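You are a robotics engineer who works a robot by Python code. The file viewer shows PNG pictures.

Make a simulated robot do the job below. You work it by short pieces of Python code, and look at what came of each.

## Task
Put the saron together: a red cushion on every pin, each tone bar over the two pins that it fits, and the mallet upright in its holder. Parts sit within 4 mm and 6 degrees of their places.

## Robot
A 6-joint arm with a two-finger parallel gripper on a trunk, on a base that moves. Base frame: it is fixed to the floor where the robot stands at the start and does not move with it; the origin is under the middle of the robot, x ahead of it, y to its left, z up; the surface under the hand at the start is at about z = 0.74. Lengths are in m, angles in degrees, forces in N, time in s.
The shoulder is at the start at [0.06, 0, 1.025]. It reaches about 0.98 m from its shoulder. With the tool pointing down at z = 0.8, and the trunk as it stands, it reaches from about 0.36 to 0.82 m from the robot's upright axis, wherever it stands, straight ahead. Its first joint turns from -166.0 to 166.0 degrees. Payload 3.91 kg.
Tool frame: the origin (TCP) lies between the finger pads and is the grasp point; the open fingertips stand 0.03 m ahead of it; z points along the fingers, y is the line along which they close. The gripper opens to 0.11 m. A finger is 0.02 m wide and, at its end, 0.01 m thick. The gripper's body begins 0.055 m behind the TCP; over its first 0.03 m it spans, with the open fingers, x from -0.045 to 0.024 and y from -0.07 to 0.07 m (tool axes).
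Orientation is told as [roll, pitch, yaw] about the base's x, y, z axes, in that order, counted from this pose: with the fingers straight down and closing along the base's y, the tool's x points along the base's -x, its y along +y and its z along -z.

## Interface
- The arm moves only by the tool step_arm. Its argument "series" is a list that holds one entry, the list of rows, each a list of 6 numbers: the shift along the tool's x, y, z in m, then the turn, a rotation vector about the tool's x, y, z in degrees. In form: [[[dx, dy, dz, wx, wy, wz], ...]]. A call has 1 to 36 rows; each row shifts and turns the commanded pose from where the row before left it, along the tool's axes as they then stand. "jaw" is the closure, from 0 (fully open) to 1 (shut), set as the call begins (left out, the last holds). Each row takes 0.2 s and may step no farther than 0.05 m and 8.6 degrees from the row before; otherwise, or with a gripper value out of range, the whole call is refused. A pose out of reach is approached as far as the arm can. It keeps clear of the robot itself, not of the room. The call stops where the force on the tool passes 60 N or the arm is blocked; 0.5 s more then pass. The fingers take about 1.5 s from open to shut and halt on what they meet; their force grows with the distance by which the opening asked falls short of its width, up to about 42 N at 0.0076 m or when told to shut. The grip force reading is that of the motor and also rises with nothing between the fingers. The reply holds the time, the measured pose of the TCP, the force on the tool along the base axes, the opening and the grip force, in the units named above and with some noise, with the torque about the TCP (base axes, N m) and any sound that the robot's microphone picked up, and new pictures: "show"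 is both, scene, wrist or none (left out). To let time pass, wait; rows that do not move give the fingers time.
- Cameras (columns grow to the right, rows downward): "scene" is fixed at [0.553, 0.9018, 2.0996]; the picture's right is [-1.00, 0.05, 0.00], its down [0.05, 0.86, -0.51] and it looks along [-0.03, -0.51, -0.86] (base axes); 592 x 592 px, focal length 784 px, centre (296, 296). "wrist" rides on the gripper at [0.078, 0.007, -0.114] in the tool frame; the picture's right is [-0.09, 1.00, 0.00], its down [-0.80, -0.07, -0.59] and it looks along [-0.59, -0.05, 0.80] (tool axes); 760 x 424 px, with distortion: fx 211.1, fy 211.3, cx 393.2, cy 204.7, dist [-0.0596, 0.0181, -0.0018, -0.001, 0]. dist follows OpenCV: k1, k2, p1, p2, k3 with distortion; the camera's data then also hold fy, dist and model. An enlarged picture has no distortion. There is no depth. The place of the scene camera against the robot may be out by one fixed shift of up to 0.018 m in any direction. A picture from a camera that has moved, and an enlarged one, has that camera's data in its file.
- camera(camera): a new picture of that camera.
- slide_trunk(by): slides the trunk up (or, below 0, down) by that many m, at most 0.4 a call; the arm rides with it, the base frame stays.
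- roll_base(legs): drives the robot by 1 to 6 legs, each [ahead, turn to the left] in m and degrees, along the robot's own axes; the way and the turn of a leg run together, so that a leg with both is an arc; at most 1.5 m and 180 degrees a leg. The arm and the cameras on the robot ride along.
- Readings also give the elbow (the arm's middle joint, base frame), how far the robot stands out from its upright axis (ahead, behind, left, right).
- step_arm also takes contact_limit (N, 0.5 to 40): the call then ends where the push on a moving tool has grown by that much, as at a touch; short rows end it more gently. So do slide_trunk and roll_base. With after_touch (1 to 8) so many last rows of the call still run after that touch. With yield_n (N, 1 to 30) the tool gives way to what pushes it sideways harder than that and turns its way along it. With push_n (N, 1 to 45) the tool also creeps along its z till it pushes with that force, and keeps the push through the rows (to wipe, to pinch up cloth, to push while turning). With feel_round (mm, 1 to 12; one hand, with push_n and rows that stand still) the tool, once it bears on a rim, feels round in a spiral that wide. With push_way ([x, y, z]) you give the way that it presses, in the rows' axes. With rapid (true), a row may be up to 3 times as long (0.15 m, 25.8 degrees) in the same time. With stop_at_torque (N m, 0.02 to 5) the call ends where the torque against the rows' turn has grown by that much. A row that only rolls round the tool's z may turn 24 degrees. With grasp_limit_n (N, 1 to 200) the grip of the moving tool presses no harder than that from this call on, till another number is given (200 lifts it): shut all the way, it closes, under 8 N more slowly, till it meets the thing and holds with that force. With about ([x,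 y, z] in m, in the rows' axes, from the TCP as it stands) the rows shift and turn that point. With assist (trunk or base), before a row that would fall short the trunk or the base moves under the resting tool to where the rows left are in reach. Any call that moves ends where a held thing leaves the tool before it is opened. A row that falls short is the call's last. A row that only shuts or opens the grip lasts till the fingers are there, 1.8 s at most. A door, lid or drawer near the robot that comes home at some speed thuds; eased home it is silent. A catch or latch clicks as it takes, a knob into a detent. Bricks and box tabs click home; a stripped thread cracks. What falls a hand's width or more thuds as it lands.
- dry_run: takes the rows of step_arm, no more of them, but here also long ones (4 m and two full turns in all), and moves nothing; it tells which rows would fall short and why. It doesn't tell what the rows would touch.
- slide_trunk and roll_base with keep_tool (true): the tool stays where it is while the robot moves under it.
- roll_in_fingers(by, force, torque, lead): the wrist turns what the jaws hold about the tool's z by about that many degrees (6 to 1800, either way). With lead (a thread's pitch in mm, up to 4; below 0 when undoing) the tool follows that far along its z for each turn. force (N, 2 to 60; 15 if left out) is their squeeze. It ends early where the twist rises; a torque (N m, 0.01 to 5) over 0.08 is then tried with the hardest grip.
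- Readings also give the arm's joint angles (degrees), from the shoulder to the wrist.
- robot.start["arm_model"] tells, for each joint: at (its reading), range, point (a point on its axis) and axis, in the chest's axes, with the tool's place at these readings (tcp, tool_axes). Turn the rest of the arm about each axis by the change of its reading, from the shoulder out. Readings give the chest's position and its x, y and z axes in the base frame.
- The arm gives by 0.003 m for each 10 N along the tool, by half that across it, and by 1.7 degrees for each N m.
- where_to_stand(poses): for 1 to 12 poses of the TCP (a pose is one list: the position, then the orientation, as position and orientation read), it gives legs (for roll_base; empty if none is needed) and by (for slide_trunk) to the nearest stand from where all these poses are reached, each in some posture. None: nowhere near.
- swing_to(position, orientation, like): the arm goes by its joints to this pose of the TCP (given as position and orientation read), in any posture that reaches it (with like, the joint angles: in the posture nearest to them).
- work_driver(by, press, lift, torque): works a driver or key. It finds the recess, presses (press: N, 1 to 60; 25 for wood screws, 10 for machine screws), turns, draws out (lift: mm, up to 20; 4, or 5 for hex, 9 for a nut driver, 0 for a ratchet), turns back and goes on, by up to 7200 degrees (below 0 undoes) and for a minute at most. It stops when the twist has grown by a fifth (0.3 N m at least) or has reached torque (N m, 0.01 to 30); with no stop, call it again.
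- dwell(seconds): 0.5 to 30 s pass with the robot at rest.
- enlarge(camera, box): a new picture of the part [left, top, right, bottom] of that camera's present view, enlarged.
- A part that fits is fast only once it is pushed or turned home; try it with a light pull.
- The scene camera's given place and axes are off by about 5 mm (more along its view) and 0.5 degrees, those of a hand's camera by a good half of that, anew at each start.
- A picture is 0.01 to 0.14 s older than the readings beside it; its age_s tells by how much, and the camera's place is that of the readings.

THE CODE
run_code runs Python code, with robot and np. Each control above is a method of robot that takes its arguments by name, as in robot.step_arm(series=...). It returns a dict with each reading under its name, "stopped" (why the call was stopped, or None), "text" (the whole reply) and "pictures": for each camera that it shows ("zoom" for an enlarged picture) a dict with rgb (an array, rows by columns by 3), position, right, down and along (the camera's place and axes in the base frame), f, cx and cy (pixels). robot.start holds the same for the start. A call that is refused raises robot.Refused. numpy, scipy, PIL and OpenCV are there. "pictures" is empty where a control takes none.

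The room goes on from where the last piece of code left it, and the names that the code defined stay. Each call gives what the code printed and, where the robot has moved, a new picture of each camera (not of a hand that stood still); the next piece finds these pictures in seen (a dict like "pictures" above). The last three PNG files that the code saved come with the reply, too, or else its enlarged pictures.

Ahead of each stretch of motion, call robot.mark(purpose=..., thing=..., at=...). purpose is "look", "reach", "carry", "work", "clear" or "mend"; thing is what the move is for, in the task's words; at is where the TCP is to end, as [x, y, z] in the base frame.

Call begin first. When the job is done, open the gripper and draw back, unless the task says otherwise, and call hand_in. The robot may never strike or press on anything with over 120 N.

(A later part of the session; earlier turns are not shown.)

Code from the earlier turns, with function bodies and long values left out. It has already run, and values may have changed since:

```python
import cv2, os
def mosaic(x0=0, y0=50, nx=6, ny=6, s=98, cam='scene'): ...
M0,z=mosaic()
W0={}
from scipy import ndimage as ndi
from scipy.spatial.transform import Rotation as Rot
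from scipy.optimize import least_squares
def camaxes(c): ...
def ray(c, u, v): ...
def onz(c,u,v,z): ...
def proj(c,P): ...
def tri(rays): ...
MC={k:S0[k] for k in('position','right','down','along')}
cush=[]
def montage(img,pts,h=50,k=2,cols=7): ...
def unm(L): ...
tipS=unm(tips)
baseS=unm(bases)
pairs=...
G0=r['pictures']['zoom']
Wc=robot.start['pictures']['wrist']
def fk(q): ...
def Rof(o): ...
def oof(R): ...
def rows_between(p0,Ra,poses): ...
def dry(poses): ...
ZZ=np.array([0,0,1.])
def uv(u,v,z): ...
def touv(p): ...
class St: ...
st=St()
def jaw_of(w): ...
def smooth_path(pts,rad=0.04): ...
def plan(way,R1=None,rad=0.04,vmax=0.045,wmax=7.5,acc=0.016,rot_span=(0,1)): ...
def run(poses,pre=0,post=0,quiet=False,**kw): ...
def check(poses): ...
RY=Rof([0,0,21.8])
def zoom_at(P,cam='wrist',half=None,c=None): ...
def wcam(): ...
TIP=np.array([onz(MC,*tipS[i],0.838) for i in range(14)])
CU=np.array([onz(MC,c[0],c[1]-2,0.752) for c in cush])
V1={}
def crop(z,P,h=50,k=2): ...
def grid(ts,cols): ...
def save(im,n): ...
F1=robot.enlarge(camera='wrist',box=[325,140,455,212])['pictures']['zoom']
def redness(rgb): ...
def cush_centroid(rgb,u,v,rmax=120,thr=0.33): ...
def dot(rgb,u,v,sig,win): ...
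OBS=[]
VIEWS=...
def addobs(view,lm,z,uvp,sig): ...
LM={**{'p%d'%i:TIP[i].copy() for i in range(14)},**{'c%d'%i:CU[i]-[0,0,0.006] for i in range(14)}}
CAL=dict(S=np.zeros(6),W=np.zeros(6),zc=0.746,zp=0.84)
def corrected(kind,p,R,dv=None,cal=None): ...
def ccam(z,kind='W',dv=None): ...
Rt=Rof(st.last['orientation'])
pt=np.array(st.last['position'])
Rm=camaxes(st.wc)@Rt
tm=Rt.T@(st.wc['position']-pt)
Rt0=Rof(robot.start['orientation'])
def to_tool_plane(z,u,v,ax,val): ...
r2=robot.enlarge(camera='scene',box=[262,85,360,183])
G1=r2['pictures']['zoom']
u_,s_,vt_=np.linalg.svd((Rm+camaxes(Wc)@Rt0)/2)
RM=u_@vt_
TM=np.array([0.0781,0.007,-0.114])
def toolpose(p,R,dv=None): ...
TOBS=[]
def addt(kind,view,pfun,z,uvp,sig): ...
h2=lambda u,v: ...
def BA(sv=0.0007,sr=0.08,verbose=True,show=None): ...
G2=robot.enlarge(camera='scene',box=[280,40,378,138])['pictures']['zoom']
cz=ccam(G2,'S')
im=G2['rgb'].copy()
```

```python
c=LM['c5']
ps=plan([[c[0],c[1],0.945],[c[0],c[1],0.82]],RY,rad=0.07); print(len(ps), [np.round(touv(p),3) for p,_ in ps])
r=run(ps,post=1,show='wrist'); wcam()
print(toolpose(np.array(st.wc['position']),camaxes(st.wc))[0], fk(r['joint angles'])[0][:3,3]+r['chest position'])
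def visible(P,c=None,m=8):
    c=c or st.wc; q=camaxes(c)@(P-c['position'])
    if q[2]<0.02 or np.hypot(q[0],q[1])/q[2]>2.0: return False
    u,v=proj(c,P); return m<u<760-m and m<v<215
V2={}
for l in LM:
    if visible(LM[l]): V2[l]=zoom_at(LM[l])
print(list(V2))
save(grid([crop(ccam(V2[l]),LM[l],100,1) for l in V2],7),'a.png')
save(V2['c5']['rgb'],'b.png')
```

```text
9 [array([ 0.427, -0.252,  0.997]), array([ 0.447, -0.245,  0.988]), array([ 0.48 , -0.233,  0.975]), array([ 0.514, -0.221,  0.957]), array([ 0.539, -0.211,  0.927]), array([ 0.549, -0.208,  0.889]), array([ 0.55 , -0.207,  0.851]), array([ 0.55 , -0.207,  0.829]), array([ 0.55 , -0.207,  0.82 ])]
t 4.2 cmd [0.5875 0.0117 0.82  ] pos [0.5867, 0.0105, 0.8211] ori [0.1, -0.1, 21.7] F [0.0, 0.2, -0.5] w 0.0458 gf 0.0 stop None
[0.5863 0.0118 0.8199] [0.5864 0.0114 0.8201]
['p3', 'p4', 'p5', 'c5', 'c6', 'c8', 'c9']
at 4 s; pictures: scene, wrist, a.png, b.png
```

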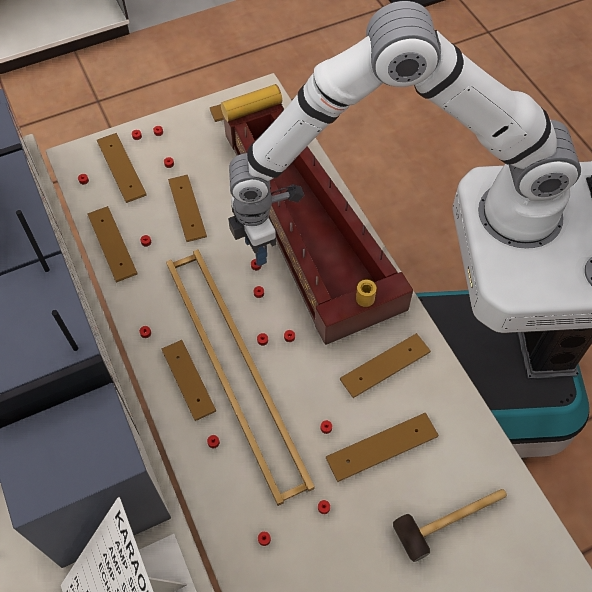

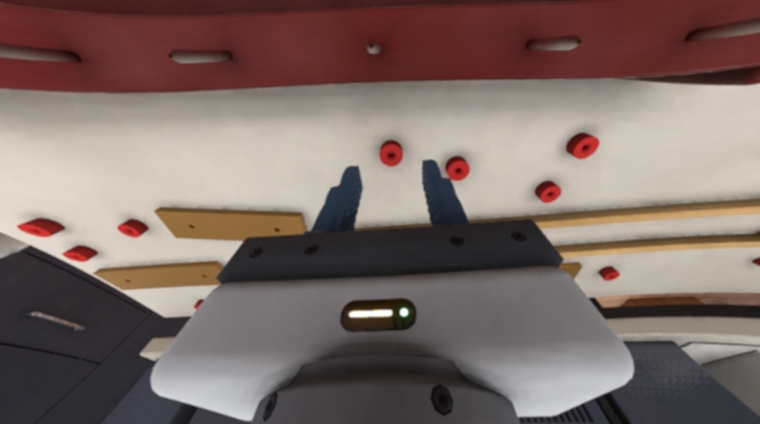

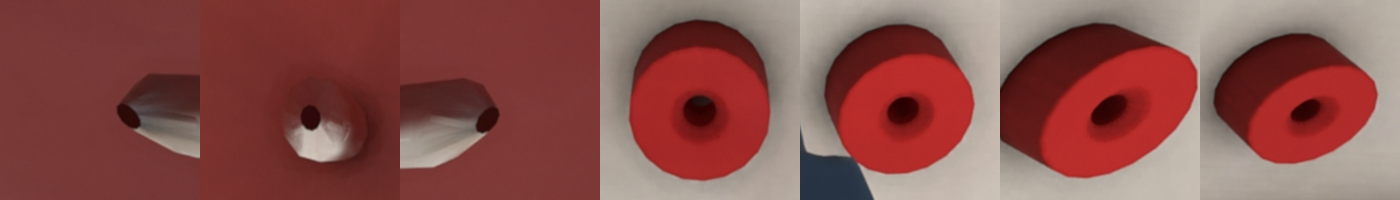

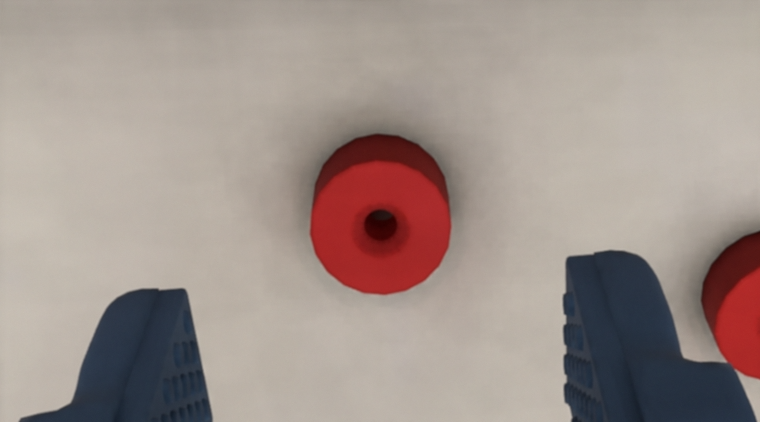

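```python
CR,CH=0.012,0.012
ANG=np.linspace(0,2*np.pi,48,endpoint=False)
def cyl_pts(c,R_=None,H_=None,ax=None):
    R_=R_ or CR;H_=H_ or CH
    B=np.eye(3) if ax is None else ax
    ring=np.c_[np.cos(ANG)*R_,np.sin(ANG)*R_,0*ANG]
    return np.vstack([ring+[0,0,H_/2],ring-[0,0,H_/2]])@B.T+c
def sil(z,c,R_=None,H_=None):
    h=cv2.convexHull(proj(z,cyl_pts(c,R_,H_)).astype(np.float32)); m=cv2.moments(h); return h[:,0],np.array([m['m10']/m['m00'],m['m01']/m['m00']]),m['m00']
def obs_cush(view,l,z,rmax=40):
    cz=ccam(z); u,v=proj(cz,LM[l]); h,cen,area=sil(cz,LM[l])
    q=cush_centroid(z['rgb'],u,v,rmax)
    if q is None or abs(q[2]/area-1)>0.10: print('skip',l,None if q is None else q[2]/area); return
    addobs(view,l,z,q[:2]-(cen-[u,v]),0.7); return q[2]/area
def find_tip(z,P,win=0.002):
    cz=ccam(z); u,v=proj(cz,P); d=camaxes(cz)[2]@(P-cz['position']); s=z['f']/d
    return dot(z['rgb'],u,v,max(1.5,0.0006*s*0.75),int(win*s)+1)
def newview(name,c=None):
    c=c or st.wc; VIEWS[name]=dict(kind='W',p=np.array(c['position']),R=camaxes(c))
newview('w2')
for l in ('c5','c6','c8','c9'): print(l,obs_cush('w2',l,V2[l]))
for l in ('p3','p4','p5'):
    q=find_tip(V2[l],LM[l],0.003); print(q-proj(ccam(V2[l]),LM[l])); addobs('w2',l,V2[l],q,1.2)
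BA()
def contour_of(z,u,v):
    m=ndi.binary_fill_holes(ndi.gaussian_filter(redness(z['rgb']),0.7)>0.33); lab,n=ndi.label(m); m=lab==lab[int(v),int(u)]
    return max(cv2.findContours(m.astype(np.uint8),cv2.RETR_EXTERNAL,cv2.CHAIN_APPROX_NONE)[0],key=len)[:,0].astype(float)
for l in ('c5','c8','c9'):
    z=ccam(V2[l],dv=VIEWS['w2']['dv']); ct=contour_of(z,*proj(z,LM[l]))
    def rs(x):
        h=sil(z,LM[l]+[x[0],x[1],0],x[2],x[3])[0]; return [cv2.pointPolygonTest(h,(float(a),float(b)),True)-1.0 for a,b in ct[::3]]
    s=least_squares(rs,[0,0,0.012,0.012],diff_step=None,x_scale=0.001,jac=lambda x:np.array([(np.array(rs(x+e*1e-4))-rs(x-e*1e-4))/2e-4 for e in np.eye(4)]).T); print(l,s.x*1e3,np.std(s.fun))
for l in ('p0','p4','p6','p7','p13','c5','c6','c13'): print(l,LM[l],touv(LM[l]))
SC=ccam(MC,'S')
print([round(float(tri([ray(SC,*baseS[i]),(LM['p%d'%i],ZZ)])[0][2]),4) for i in range(14)])
```

```text
skip c5 0.810935455200505
c5 None
skip c6 0.8098019055467596
c6 None
skip c8 0.8166859654471693
c8 None
skip c9 0.8167959001997717
c9 None
[28.4437 16.5926]
[10.2338 18.201 ]
[-13.7143  20.0969]
S [  3.151    0.1901 -16.8544] [-0.4865  0.1475 -0.2238] W [1.6678 1.1567 0.8533] [-0.1709  0.2083 -0.0533] 
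 sdW [0.2772 0.3931 0.7724] [0.086  0.1029 0.1259] zc 0.7455 +- 0.0011 zp 0.8493 +- 0.0009 g [ 9.4647  0.8908 30.0143 10.5284]
tool res [[0.1, -0.5], [0.0, -0.5], [-0.3, 0.3], [0.6, 0.6], [0.1, 0.5], [-0.5, -0.7], [-0.2, -0.4]]
S 28 rms 0.19 [] 
w0 17 rms 0.41 [] (array([0.5, 0.7, 0.2]), array([ 0.03,  0.02, -0.01]))
w1 16 rms 0.23 [] (array([-0.1, -0.2, -0.3]), array([ 0.03, -0.03,  0.02]))
w2 3 rms 0.15 [] (array([-0.1, -0.1,  0.1]), array([-0.02, -0.01, -0.01]))
c5 [-0.1959 -0.4805 10.8661 11.9013] 0.3794807822267146
c8 [-0.0832 -0.8991 10.8336 11.862 ] 0.3786686643982705
c9 [-0.2116 -1.0431 10.811  11.9101] 0.3267633623463511
p0 [ 0.5976 -0.2755  0.8493] [ 0.4525 -0.4777  0.8493]
p4 [ 0.5122 -0.0161  0.8493] [ 0.4696 -0.2052  0.8493]
p6 [0.4696 0.1134 0.8493] [ 0.4781 -0.0691  0.8493]
p7 [ 0.5122 -0.3093  0.8493] [ 0.3607 -0.4773  0.8493]
p13 [0.3392 0.0619 0.8493] [ 0.3379 -0.0685  0.8493]
c5 [0.588  0.0122 0.7455] [ 0.5505 -0.2071  0.7455]
c6 [0.5845 0.0793 0.7455] [ 0.5722 -0.1434  0.7455]
c13 [0.5914 0.5744 0.7456] [0.7624 0.3137 0.7456]
[0.8195, 0.819, 0.8192, 0.8191, 0.8192, 0.8189, 0.8187, 0.8196, 0.8195, 0.8194, 0.8195, 0.8194, 0.8192, 0.8191]
at 4 s; pictures: none, as the robot has not moved
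```

```python
CR=0.0109
for l in ('c5','c6','c8','c9'): print(l,obs_cush('w2',l,V2[l]))
BA()
for l in ('p0','p4','p6','p7','p13','c5','c6','c13'): print(l,LM[l],touv(LM[l]))
SC=ccam(MC,'S')
print([round(float(tri([ray(SC,*baseS[i]),(LM['p%d'%i],ZZ)])[0][2]),4) for i in range(14)])
print(toolpose(VIEWS['w2']['p'],VIEWS['w2']['R'],VIEWS['w2']['dv'])[0],st.p)
```

```text
c5 0.9781456895249921
c6 0.9700924410164639
c8 0.9700573455725584
c9 0.9660468423597339
S [  3.7128  -0.0187 -17.8776] [-0.4712  0.1689 -0.2232] W [1.617  1.1004 0.8913] [-0.1542  0.1904 -0.0516] 
 sdW [0.2744 0.3868 0.7634] [0.0812 0.1019 0.126 ] zc 0.7450 +- 0.0010 zp 0.8491 +- 0.0008 g [ 9.466   0.8841 30.0141 10.518 ]
tool res [[0.1, -0.5], [0.0, -0.5], [-0.3, 0.3], [0.6, 0.6], [0.1, 0.5], [-0.6, -0.7], [-0.2, -0.3]]
S 28 rms 0.19 [] 
w0 17 rms 0.43 [] (array([0.5, 0.6, 0.1]), array([ 0.06,  0.01, -0.01]))
w1 16 rms 0.28 [] (array([-0.1, -0.1, -0.2]), array([ 0.07, -0.06,  0.03]))
w2 7 rms 0.13 [] (array([-0.1, -0.2,  0.1]), array([-0.1 ,  0.02, -0.03]))
p0 [ 0.5977 -0.2756  0.8491] [ 0.4526 -0.4779  0.8491]
p4 [ 0.5122 -0.0161  0.8491] [ 0.4696 -0.2052  0.8491]
p6 [0.4695 0.1134 0.8491] [ 0.4781 -0.0691  0.8491]
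p7 [ 0.5122 -0.3094  0.8491] [ 0.3607 -0.4775  0.8491]
p13 [0.3391 0.0619 0.8491] [ 0.3379 -0.0684  0.8491]
c5 [0.5882 0.012  0.745 ] [ 0.5506 -0.2073  0.745 ]
c6 [0.5846 0.0792 0.745 ] [ 0.5722 -0.1436  0.745 ]
c13 [0.5915 0.5747 0.745 ] [0.7626 0.314  0.745 ]
[0.8193, 0.8188, 0.819, 0.8189, 0.819, 0.8187, 0.8184, 0.8193, 0.8192, 0.8191, 0.8193, 0.8192, 0.8189, 0.8188]
[0.5862 0.0118 0.82  ] [0.5875 0.0117 0.82  ]
at 4 s; pictures: none, as the robot has not moved
```

```python
def tool_now(view=None):
    if view: return toolpose(VIEWS[view]['p'],VIEWS[view]['R'],VIEWS[view].get('dv'))
    return toolpose(np.array(st.wc['position']),camaxes(st.wc))
st.off=tool_now('w2')[0]-st.p
ZG=0.7715
c=LM['c5']
r=run(plan([np.array([c[0],c[1],ZG])-st.off],acc=0.01))
r=run([],pre=1,jaw=1.0,grasp_limit_n=20,show='wrist'); wcam()
tp,tR=tool_now(); print(tp,fk(r['joint angles'])[0][:3,3]+r['chest position'])
zH=zoom_at(LM['c5']); cz=ccam(zH); im=zH['rgb'].copy()
for p in proj(cz,cyl_pts(LM['c5'])): cv2.circle(im,tuple(np.round(p).astype(int)),1,(255,255,0),-1)
save(cv2.resize(im,None,fx=2,fy=2),'a.png')
```

```text
t 5.4 cmd [0.5895 0.0119 0.7715] pos [0.589, 0.0129, 0.7722] ori [0.1, -0.1, 21.7] F [0.7, -1.1, 0.2] w 0.0458 gf 0.0 stop None
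t 7.4 cmd [0.5895 0.0119 0.7715] pos [0.5889, 0.0126, 0.7732] ori [0.1, -0.1, 21.7] F [-0.4, -0.1, 0.1] w 0.0206 gf 19.7 stop None
[0.5884 0.0131 0.7732] [0.588  0.0132 0.7727]
at 7 s; pictures: scene, wrist, a.png
```

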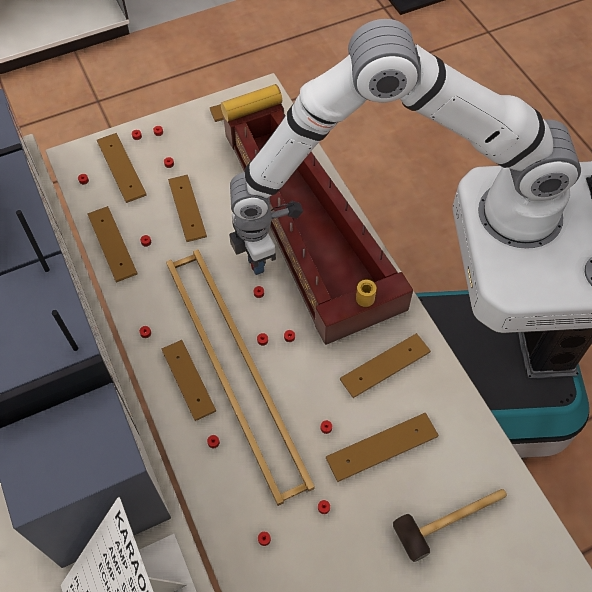

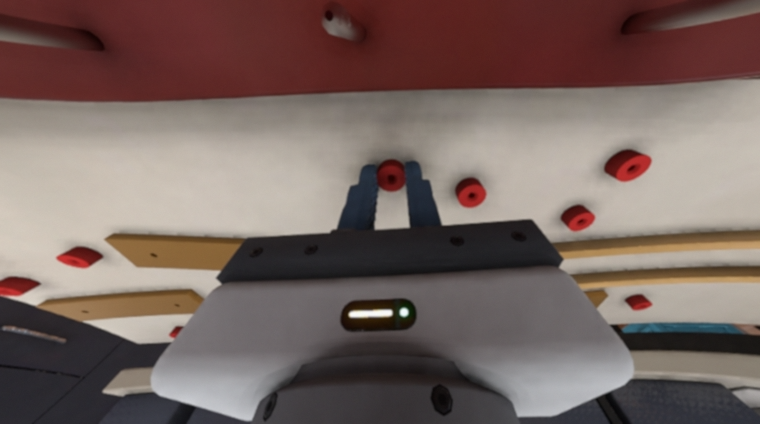

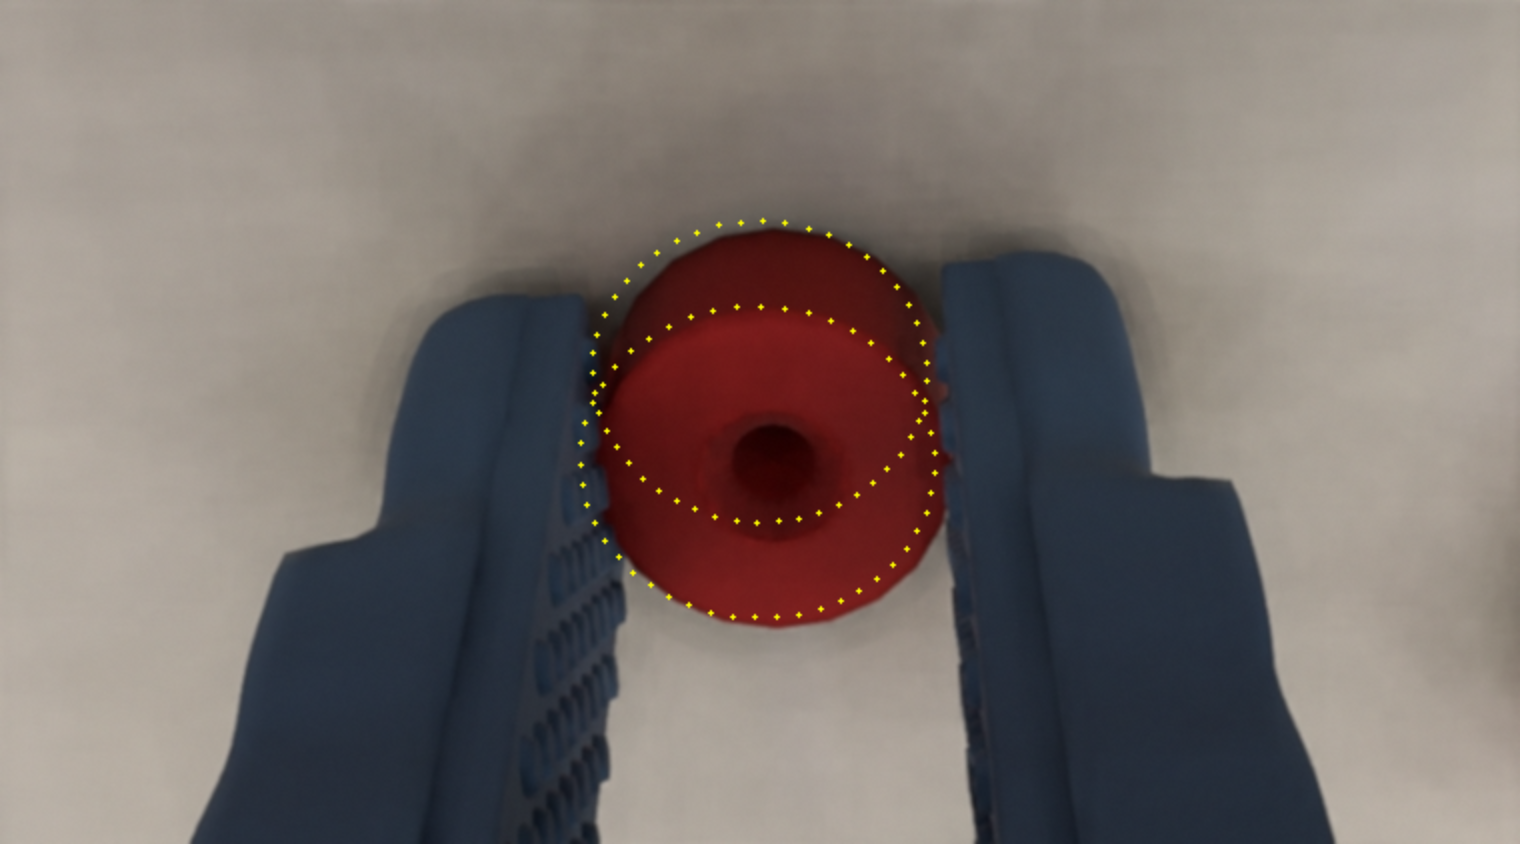

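```python
VN=[2]
PINFREE=set(range(14)); GONE={'c5'}
def in_view(P,m=10,lim=1.7):
    c=st.wc; q=camaxes(c)@(P-c['position'])
    if q[2]<0.03 or np.hypot(q[0],q[1])/q[2]>lim: return False
    u,v=proj(c,P)
    if not(m<u<760-m and m<v<214): return False
    w=st.last['width']; half=w/2*1250
    if v>150 and (391-half-30-(v-150)*0.35<u<391+half+30+(v-150)*0.3) and not (w>0.035 and abs(u-391)<half-14): return False
    return True
def look(extra=(),keep=True,maxd=0.45,verbose=True):
    wcam(); VN[0]+=1; name='w%d'%VN[0]; newview(name); n0=len(OBS); zs={}
    for l in LM:
        if l in GONE or l[0] not in 'pc' or not in_view(LM[l]) or np.linalg.norm(LM[l]-st.wc['position'])>maxd: continue
        z=zoom_at(LM[l]); zs[l]=z
        if l[0]=='c': obs_cush(name,l,z)
        else: addobs(name,l,z,find_tip(z,LM[l],0.0022),1.0)
    ob=OBS[n0:]; w=VIEWS[name]
    def rs(dv):
        p,R=corrected('W',w['p'],w['R'],dv); out=[]
        for o in ob:
            q=R@(LM[o[1]]-p); out.append((q[:2]/q[2]-o[2:4])/np.hypot(o[4],0.00015/q[2]))
        return np.r_[np.ravel(out),dv[:3]/0.0007,dv[3:]/np.radians(0.08)]
    s=least_squares(rs,np.zeros(6),x_scale=0.001,loss='cauchy',f_scale=2.0); w['dv']=s.x
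    e=np.abs(s.fun[:-6].reshape(-1,2)).max(1) if ob else np.zeros(0)
    bad=[o for o,x in zip(ob,e) if x>4]
    for o in bad: OBS.remove(o)
    st.view=name; st.zs=zs; st.tp,st.tR=tool_now(name); st.off=st.tp-st.p
    if verbose: print(name,'n',len(ob),'bad',[o[1] for o in bad],'rms %.2f'%(np.sqrt(np.mean(e[e<=4]**2)) if len(ob)>len(bad) else -1),'dv',np.round(s.x[:3]*1e3,1),np.round(np.degrees(s.x[3:]),2),'off',np.round(st.off*1e3,1))
    return name
def vcam(z): return ccam(z,dv=VIEWS[st.view]['dv'])
def hole_blob(z,u,v,r=22):
    g=ndi.gaussian_filter(z['rgb'][...,0].astype(float),1.0); yy,xx=np.mgrid[:g.shape[0],:g.shape[1]]
    # fit circle/ellipse to strongest radial edge
    for it in range(3):
        pts=[]
        for a in np.linspace(0,2*np.pi,40,endpoint=False):
            rr=np.arange(r*0.55,r*1.3,0.5); pr=ndi.map_coordinates(g,[v+rr*np.sin(a),u+rr*np.cos(a)],order=1); d=np.gradient(np.log(pr+10)); k=d.argmax(); pts.append((u+rr[k]*np.cos(a),v+rr[k]*np.sin(a)))
        pts=np.array(pts)
        s=least_squares(lambda x:np.hypot((pts[:,0]-x[0]),(pts[:,1]-x[1])/0.93)-x[2],[u,v,r],loss='cauchy',f_scale=0.7); u,v,r=s.x
    return np.array([u,v]),r,np.median(np.abs(s.fun))
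def hole_find(z,u,v):
    g=ndi.gaussian_filter(z['rgb'][...,0].astype(float),9); w=g[int(v)-40:int(v)+41,int(u)-35:int(u)+36]; j,i=np.unravel_index(w.argmin(),w.shape)
    return hole_blob(z,int(u)-35+i,int(v)-40+j)
look()
z=vcam(zH); f_=redness(z['rgb'])
m=ndi.binary_fill_holes(ndi.gaussian_filter(f_,0.7)>0.33); lab,n=ndi.label(m); m=lab==lab[200,386]
ct=max(cv2.findContours(m.astype(np.uint8),cv2.RETR_EXTERNAL,cv2.CHAIN_APPROX_NONE)[0],key=len)[:,0].astype(float); ct=ct[np.abs(ct[:,0]-386)<68]
def rs(x):
    h=sil(z,np.array([x[0],x[1],CAL['zc']]),x[2])[0]; return np.array([cv2.pointPolygonTest(h,(float(a),float(b)),True) for a,b in ct[::2]])
s=least_squares(rs,[*LM['c5'][:2],0.0108],x_scale=0.001,jac=lambda x:np.array([(rs(x+e*1e-4)-rs(x-e*1e-4))/2e-4 for e in np.eye(3)]).T); cw=np.array([*s.x[:2],CAL['zc']]); print(cw,s.x[2],LM['c5'],'tool',st.tR.T@(cw-st.tp)*1e3)
q,rad,e=hole_find(z,386,225); print(q,rad,e)
P,_=tri([ray(z,*q),(cw,ZZ)]); print('rim',P-cw,_, 'rim radius',rad/z['f']*(camaxes(z)[2]@(P-z['position'])))
```

```text
w3 n 2 bad [] rms 0.33 dv [-0.3  0.7 -0.4] [-0.01 -0.01  0.  ] off [-1.5  1.9  1.4]
[0.5879 0.0139 0.745 ] 0.010801461175075976 [0.5882 0.012  0.745 ] tool [ 0.0945  0.0478 27.8121]
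[386.2545 231.9794] 21.092100901895822 0.4000619370073242
rim [ 0.     -0.0001  0.0044] [np.float64(6.999515842009618e-05), np.float64(6.999515842008568e-05)] rim radius 0.002612762271639346
at 7 s; pictures: 104_zoom.png, 105_zoom.png
```

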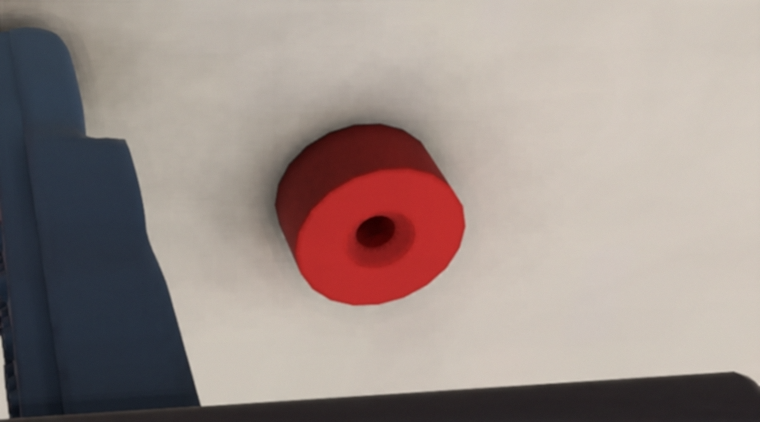

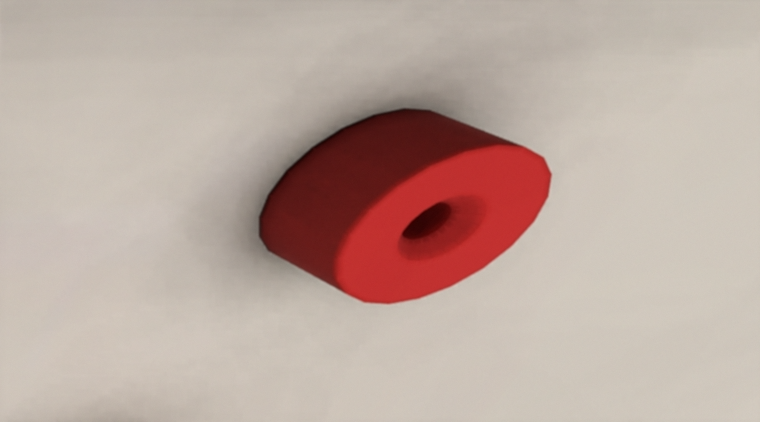

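```python
RIM=0.0044
st.hand=st.tR.T@(cw-st.tp)
def above_pin(i,gap):
    # TCP such that held cushion's bottom is gap above the pin tip
    return LM['p%d'%i]+[0,0,gap+CH/2]-st.R@st.hand
def inhand_update(show=None):
    cw=st.tp+st.tR@st.hand; z=vcam(zoom_at(cw)); u,v=proj(z,cw+[0,0,RIM]); q,rad,e=hole_find(z,u,v)
    o,d=ray(z,*q); o=st.tR.T@(o-st.tp); d=st.tR.T@d; up=st.tR.T@ZZ; P=o+d*((st.hand+up*RIM-o)@up)/(d@up)-up*RIM
    print('in hand',np.round(P*1e3,2),'was',np.round(st.hand*1e3,2),'r %.1f e %.2f'%(rad,e))
    if np.linalg.norm(P-st.hand)<0.004 and e<1.2: st.hand=P
    return z
i=4; tgt=above_pin(i,0.009)
robot.mark(purpose='carry',thing='red cushion',at=list(map(float,above_pin(i,-0.029))))
ps=plan([[*st.p[:2],0.92],[*tgt[:2],0.92],tgt],rad=[0.05,0.025]); print(len(ps),[np.round(touv(p),3) for p,_ in ps])
r=run(ps,post=1); look(); z=inhand_update()
cw=st.tp+st.tR@st.hand; print('err',(cw-LM['p%d'%i])*1e3, fk(r['joint angles'])[0][:3,3]+r['chest position']-st.p)
save(grid([crop(vcam(st.zs[l]),LM[l],60,1) for l in st.zs],7),'a.png'); save(z['rgb'],'b.png')
zs=zoom_at(LM['p4'],'scene'); save(zs['rgb'],'c.png')
```

```text
8 [array([ 0.552, -0.208,  0.781]), array([ 0.552, -0.208,  0.805]), array([ 0.552, -0.208,  0.845]), array([ 0.55 , -0.208,  0.887]), array([ 0.524, -0.207,  0.918]), array([ 0.485, -0.206,  0.919]), array([ 0.47 , -0.205,  0.901]), array([ 0.47 , -0.205,  0.892])]
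t 9.4 cmd [ 0.5123 -0.0161  0.892 ] pos [0.5122, -0.0169, 0.8907] ori [0.1, 0.0, 21.7] F [-0.5, -0.4, -0.9] w 0.0204 gf 19.9 stop None
w4 n 8 bad [] rms 0.45 dv [-0.3  0.  -0.9] [-0.08 -0.07 -0.04] off [-1.1  0.4 -0.4]
in hand [ 0.39 -0.05 27.81] was [ 0.09  0.05 27.81] r 19.8 e 0.54
err [-1.3475  0.2289 14.5551] [-0.0004 -0.0001 -0.0001]
at 9 s; pictures: scene, wrist, a.png, b.png, c.png
```

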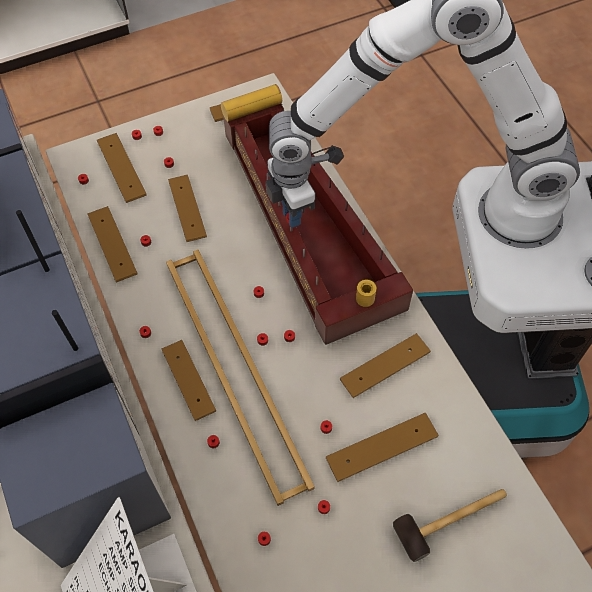

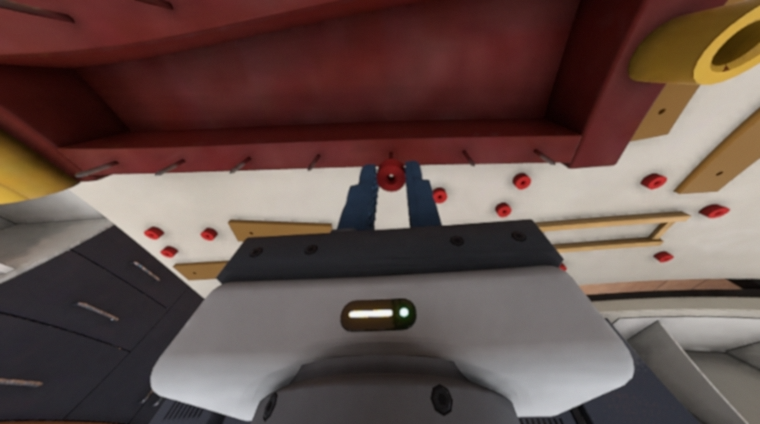

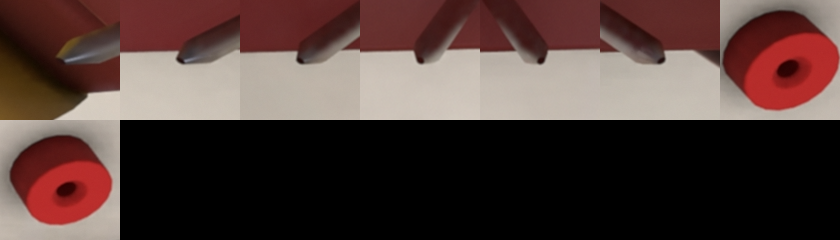

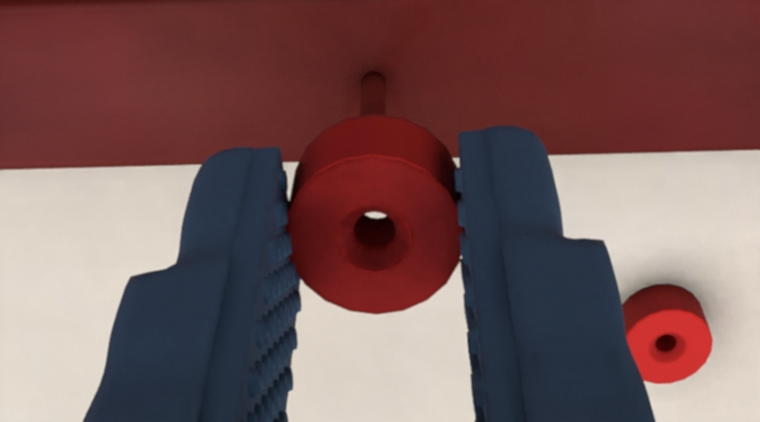

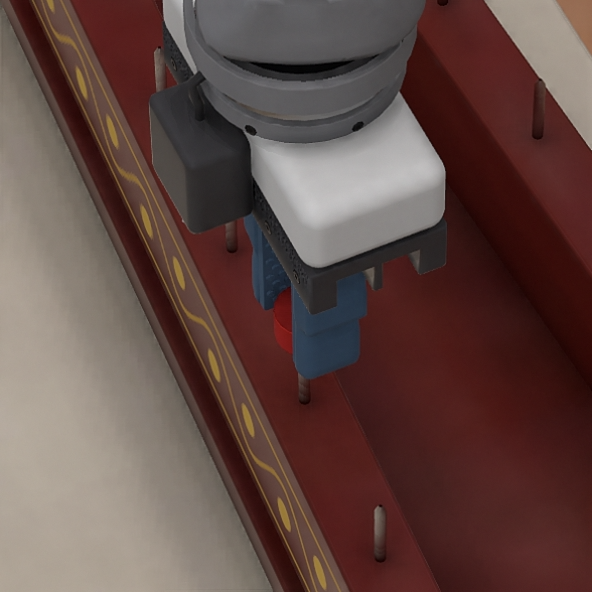

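```python
def insert(i,limit=7,depth=0.0295):
    cw=st.tp+st.tR@st.hand; P=LM['p%d'%i]; d=P-cw; gap=-d[2]-CH/2
    p1=st.p+[d[0],d[1],-min(0.004,gap*0.45)]; p2=st.p+[d[0],d[1],-gap-depth]
    n=int(np.ceil((p1[2]-p2[2])/0.0048))
    poses=[(p1,st.R)]+[(p1+(p2-p1)*(k+1)/n,st.R) for k in range(n)]
    r=run(poses,contact_limit=limit); return r
r=insert(4); print(r['text'])
look(); z=inhand_update(); cw=st.tp+st.tR@st.hand; print('err',(cw-LM['p4'])*1e3, 'bottom z',cw[2]-CH/2)
save(z['rgb'],'b.png'); save(zoom_at(LM['p4'],'scene')['rgb'],'c.png')
```

```text
t 11.6 cmd [ 0.5137 -0.0164  0.8539] pos [0.5137, -0.0159, 0.8552] ori [0.0, -0.1, 21.7] F [1.5, -0.2, -0.4] w 0.0204 gf 19.4 stop None
time: 11.6
position: [0.5137, -0.0159, 0.8552]
orientation: [0.0, -0.1, 21.7]
force: [1.5, -0.2, -0.4]
ft_torque: [-0.04, -0.02, -0.01]
width: 0.0204
grasp_force: 19.4
joint angles: [2.1, 29.2, 0.0, 119.5, 0.1, 31.2, -23.9]
elbow: [0.2868, -0.0083, 1.3557]
joints allow a turn about the tool's z of: [190.0, -150.0]
trunk travel left (down, up): [-0.45, 0.16]
robot x, y, heading: [0.0009, -0.0023, -0.0]
stands out: [0.561, 0.26, 0.263, 0.263]
chest position: [0.0, -0.0002, 1.024]
chest axes: [[1.0, 0.0, -0.0003], [0.0, 1.0, 0.0001], [0.0003, -0.0001, 1.0]]
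w5 n 6 bad [] rms 0.40 dv [-0.3  0.2  0.3] [-0.03 -0.02 -0.01] off [-1.5  0.7 -0.3]
in hand [ 1.32 -0.19 27.81] was [ 0.39 -0.05 27.81] r 19.8 e 2.10
err [ -0.3483   0.3073 -23.3129] bottom z 0.819832122852999
at 12 s; pictures: scene, wrist, b.png, c.png
```

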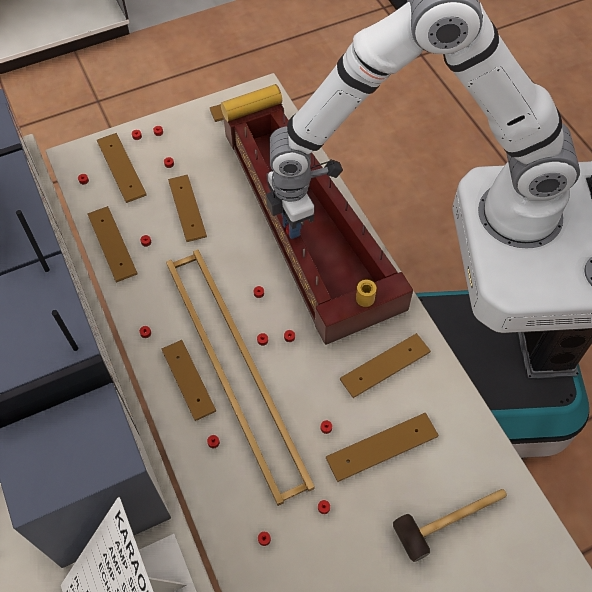

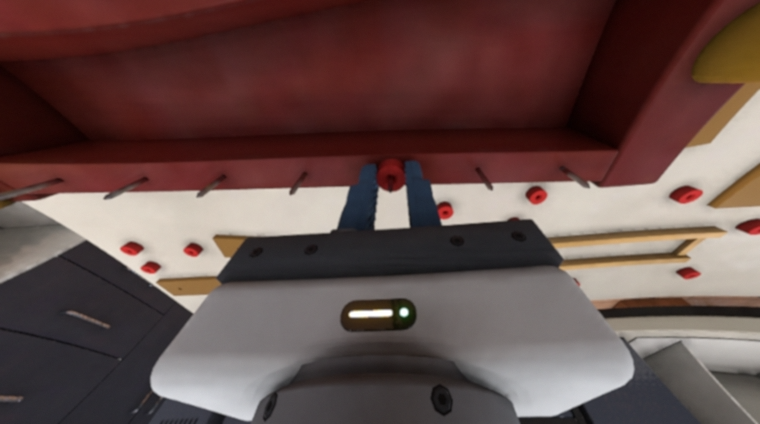

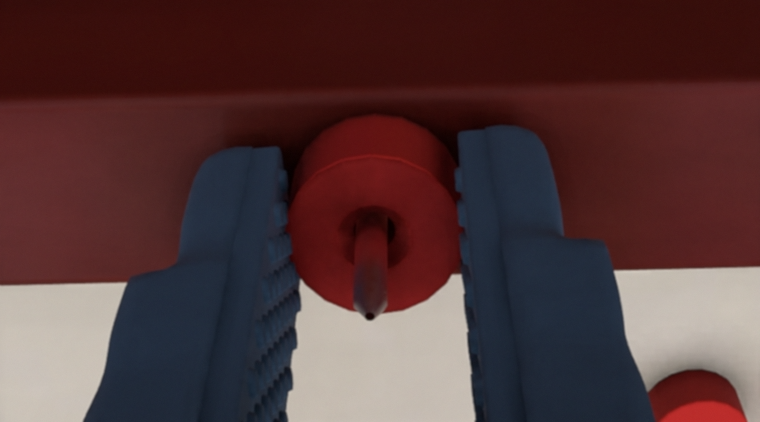

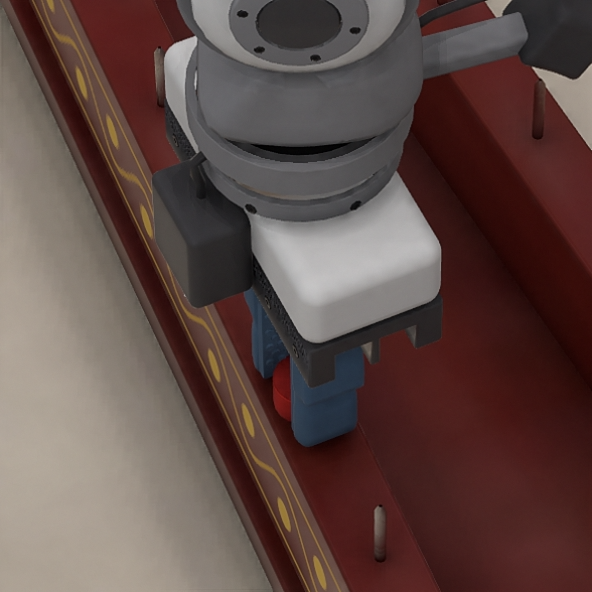

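```python
FF=np.array([-0.0012,0.0005,0.0003])
WOPEN=0.042
def release_and_reach(l,R1=None,zt=0.92,via=(),zg=ZG):
    R1=RY if R1 is None else R1
    c=LM[l]; tgt=np.array([c[0],c[1],CAL['zc']])-R1@np.array([0,0,zg-0.745])-FF
    robot.mark(purpose='reach',thing='red cushion',at=list(map(float,tgt)))
    ps=plan([[*st.p[:2],zt],*via,[*tgt[:2],zt],tgt],R1,rad=[0.03]+[0.05]*len(via)+[0.06],acc=0.014,rot_span=(0.12,0.85))
    t=check(ps); assert t.startswith('every'),t
    r=run(ps,pre=2,jaw=jaw_of(WOPEN)); return r
def grasp(l):
    r=run([],pre=1,jaw=1.0,grasp_limit_n=20); assert 0.0185<r['width']<0.0225,r['width']
    GONE.add(l); look(); cw=LM[l].copy(); h=st.tR.T@(cw-st.tp); 
    st.hand=h; st.hand[1]=0.0; z=inhand_update(); return z
def carry(i,zt=0.92,via=(),R1=None):
    Rs=st.R; R1=st.R if R1 is None else R1
    tgt=LM['p%d'%i]+[0,0,0.009+CH/2]-R1@st.hand-FF
    robot.mark(purpose='carry',thing='red cushion',at=list(map(float,tgt-[0,0,0.038])))
    ps=plan([[*st.p[:2],zt],*via,[*tgt[:2],zt],tgt],R1,rad=[0.05]+[0.05]*len(via)+[0.025],rot_span=(0.12,0.9))
    t=check(ps+[(tgt-[0,0,0.04],R1)]); assert t.startswith('every'),t
    r=run(ps,post=1); assert r['stopped'] is None and r['width']>0.0185
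    look(); z=inhand_update(); cw=st.tp+st.tR@st.hand; print('err',np.round((cw-LM['p%d'%i])*1e3,1)); return z
BA(show=3)
release_and_reach('c6'); z1=grasp('c6')
z2=carry(5)
save(np.vstack([z1['rgb'],z2['rgb']]),'a.png'); save(zoom_at(LM['p4'],'scene')['rgb'],'c.png')
```

```text
S [  3.1656  -0.6705 -16.8126] [-0.4631  0.1638 -0.2768] W [1.6053 1.1034 1.0477] [-0.1623  0.1957 -0.1037] 
 sdW [0.2529 0.3795 0.7318] [0.078  0.0944 0.1184] zc 0.7453 +- 0.0009 zp 0.8494 +- 0.0007 g [ 9.4561  0.8626 30.0116 10.4817]
tool res [[0.1, -0.4], [0.0, -0.4], [-0.3, 0.2], [0.7, 0.5], [0.1, 0.5], [-0.5, -0.7], [-0.2, -0.3]]
w3 2 rms 0.13 [] (array([-0.1,  0.5, -0.3]), array([-0.01, -0.  ,  0.01]))
w4 8 rms 0.25 [] (array([-0.1, -0.2, -0.7]), array([-0.06, -0.06, -0.04]))
w5 6 rms 0.24 [] (array([-0.2, -0. ,  0.5]), array([-0.  , -0.01,  0.01]))
t 14.8 cmd [0.5861 0.0782 0.7715] pos [0.5862, 0.0783, 0.7705] ori [0.0, -0.1, 21.7] F [0.1, -0.2, 0.1] w 0.0416 gf 0.1 stop None
t 16.5 cmd [0.5861 0.0782 0.7715] pos [0.586, 0.0786, 0.7706] ori [0.0, 0.0, 21.7] F [0.0, -0.7, 0.6] w 0.021 gf 20.2 stop None
w6 n 2 bad [] rms 0.33 dv [0.1 0.8 0.2] [-0.03  0.01 -0.01] off [-0.7  0.8  0.4]
in hand [ 0.43 -0.03 26.58] was [ 0.59  0.   26.58] r 22.1 e 0.30
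t 18.7 cmd [0.4928 0.0481 0.8906] pos [0.4914, 0.047, 0.8895] ori [0.1, 0.0, 21.7] F [-0.3, -0.3, -0.1] w 0.021 gf 20.6 stop None
w7 n 8 bad [] rms 0.31 dv [0.1 0.3 0.3] [-0.09 -0.01 -0.  ] off [-1.2 -0.9 -0.4]
in hand [ 0.82  0.01 26.58] was [ 0.43 -0.03 26.58] r 19.8 e 0.47
err [-0.4 -1.5 14.3]
at 19 s; pictures: scene, wrist, a.png, c.png
```

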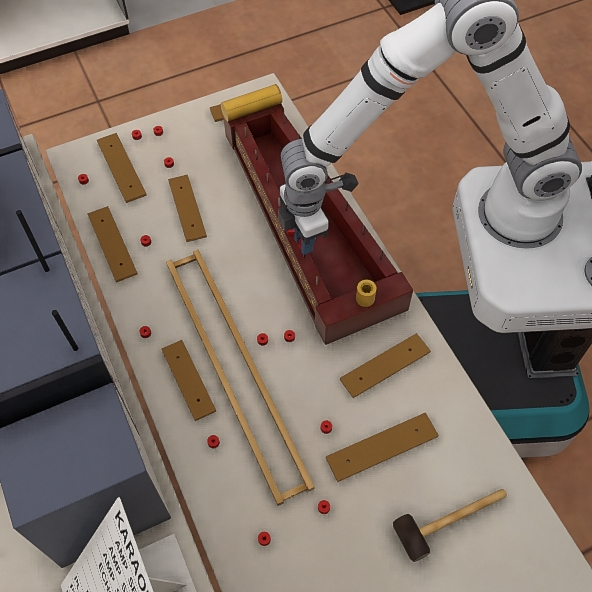

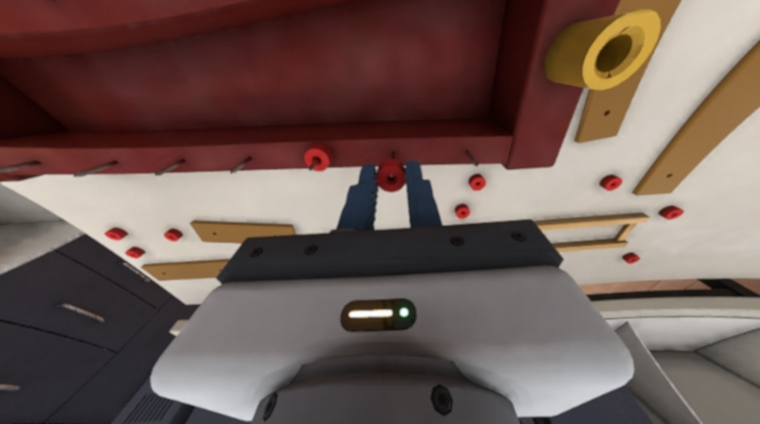

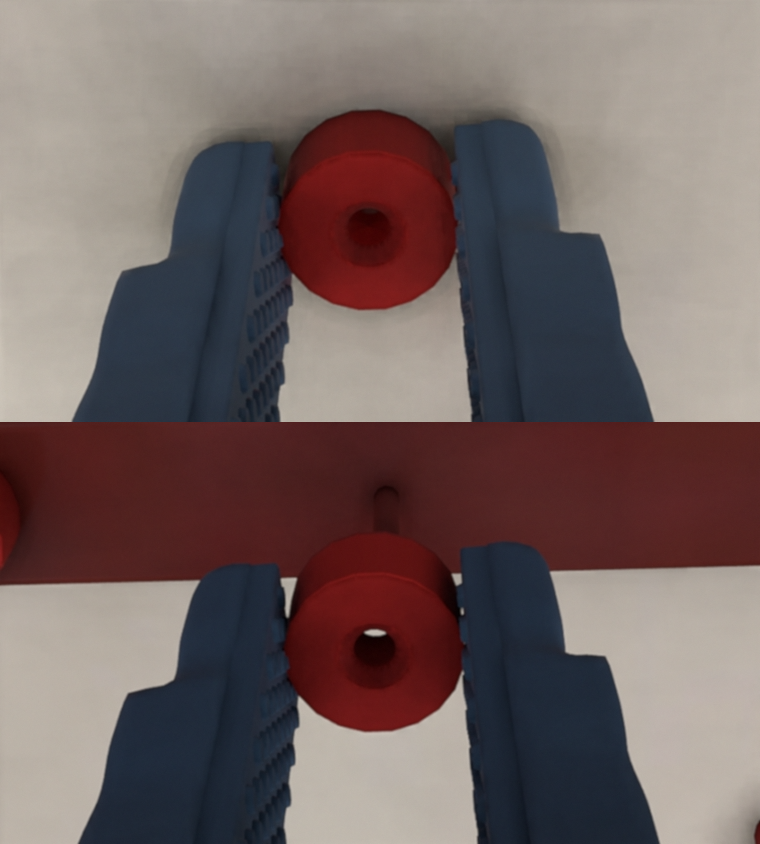

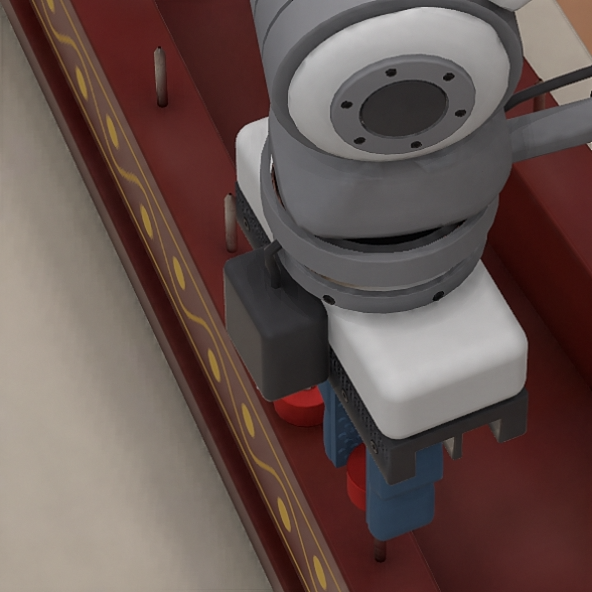

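```python
def inhand_update(tol=0.0):
    cw=st.tp+st.tR@st.hand; z=vcam(zoom_at(cw)); u,v=proj(z,cw+[0,0,RIM]); q,rad,e=hole_find(z,u,v)
    o,d=ray(z,*q); o=st.tR.T@(o-st.tp); d=st.tR.T@d; up=st.tR.T@ZZ; P=o+d*((st.hand+up*RIM-o)@up)/(d@up)-up*RIM
    print('in hand',np.round(P*1e3,2),'was',np.round(st.hand*1e3,2),'r %.1f e %.2f'%(rad,e))
    if tol<=np.linalg.norm(P-st.hand)<0.005 and e<1.2: st.hand=P
    return z
def carry(i,zt=0.92,via=(),R1=None):
    Rs=st.R; R1=st.R if R1 is None else R1
    tgt=LM['p%d'%i]+[0,0,0.009+CH/2]-R1@st.hand-FF
    robot.mark(purpose='carry',thing='red cushion',at=list(map(float,tgt-[0,0,0.038])))
    ps=plan([[*st.p[:2],zt],*via,[*tgt[:2],zt],tgt],R1,rad=[0.05]+[0.05]*len(via)+[0.025],rot_span=(0.12,0.9))
    t=check(ps+[(tgt-[0,0,0.04],R1)]); assert t.startswith('every'),t
    r=run(ps,post=1); assert r['stopped'] is None and r['width']>0.0185
    look(); z=inhand_update(0.0008); cw=st.tp+st.tR@st.hand; st.err=cw-LM['p%d'%i]; print('err',np.round(st.err*1e3,1)); return z
def seat(i):
    assert np.linalg.norm(st.err[:2])<0.004
    r=insert(i); assert r['stopped'] is None
    look(); cw=st.tp+st.tR@st.hand; z=vcam(zoom_at(cw)); print('seated err',np.round((cw-LM['p%d'%i])*1e3,1),'bottom z %.4f'%(cw[2]-CH/2))
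    assert cw[2]-CH/2<0.823 and np.linalg.norm(r['force'])<8
    PINFREE.discard(i); return z
PINFREE.discard(4)
st.hand=np.array([0.43,-0.03,26.58])*1e-3; st.err=st.tp+st.tR@st.hand-LM['p5']
za=seat(5)
release_and_reach('c8'); z1=grasp('c8'); z2=carry(6)
save(np.vstack([za['rgb'],z1['rgb'],z2['rgb']]),'a.png')
```

```text
t 20.9 cmd [0.4928 0.0495 0.8529] pos [0.493, 0.0492, 0.8541] ori [-0.1, -0.1, 21.8] F [1.1, -3.2, 2.9] w 0.021 gf 20.0 stop None
w8 n 6 bad ['p6'] rms 0.53 dv [-0.1  0.1  0.2] [ 0.01 -0.   -0.05] off [-1.4  0.2  1.5]
seated err [ -0.1   1.  -21.6] bottom z 0.8217
t 24.8 cmd [0.5291 0.1834 0.7715] pos [0.5274, 0.1841, 0.7718] ori [-0.1, 0.0, 21.8] F [-0.5, 0.7, -0.8] w 0.042 gf 0.1 stop None
t 26.6 cmd [0.5291 0.1834 0.7715] pos [0.5274, 0.1844, 0.7721] ori [-0.1, 0.0, 21.8] F [0.7, -0.1, 1.1] w 0.0197 gf 20.7 stop None
w9 n 1 bad [] rms 0.12 dv [-0.3  0.3  0.4] [-0.03 -0.01 -0.02] off [-0.8  1.1  0.8]
in hand [ 0.47 -0.02 27.01] was [ 0.54  0.   27.01] r 21.4 e 0.41
t 28.7 cmd [0.4715 0.1129 0.8911] pos [0.4699, 0.1139, 0.8909] ori [-0.1, 0.0, 21.8] F [-0.4, -0.5, 0.0] w 0.0197 gf 20.4 stop None
w10 n 5 bad ['p2', 'p3'] rms 0.90 dv [-0.7  1.9 -0.9] [ 0.11 -0.04 -0.07] off [-1.4  1.9 -0.3]
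in hand [ 0.75  0.03 27.01] was [ 0.47 -0.02 27.01] r 20.0 e 0.59
err [-0.2  1.3 14.4]
at 29 s; pictures: scene, wrist, a.png
```

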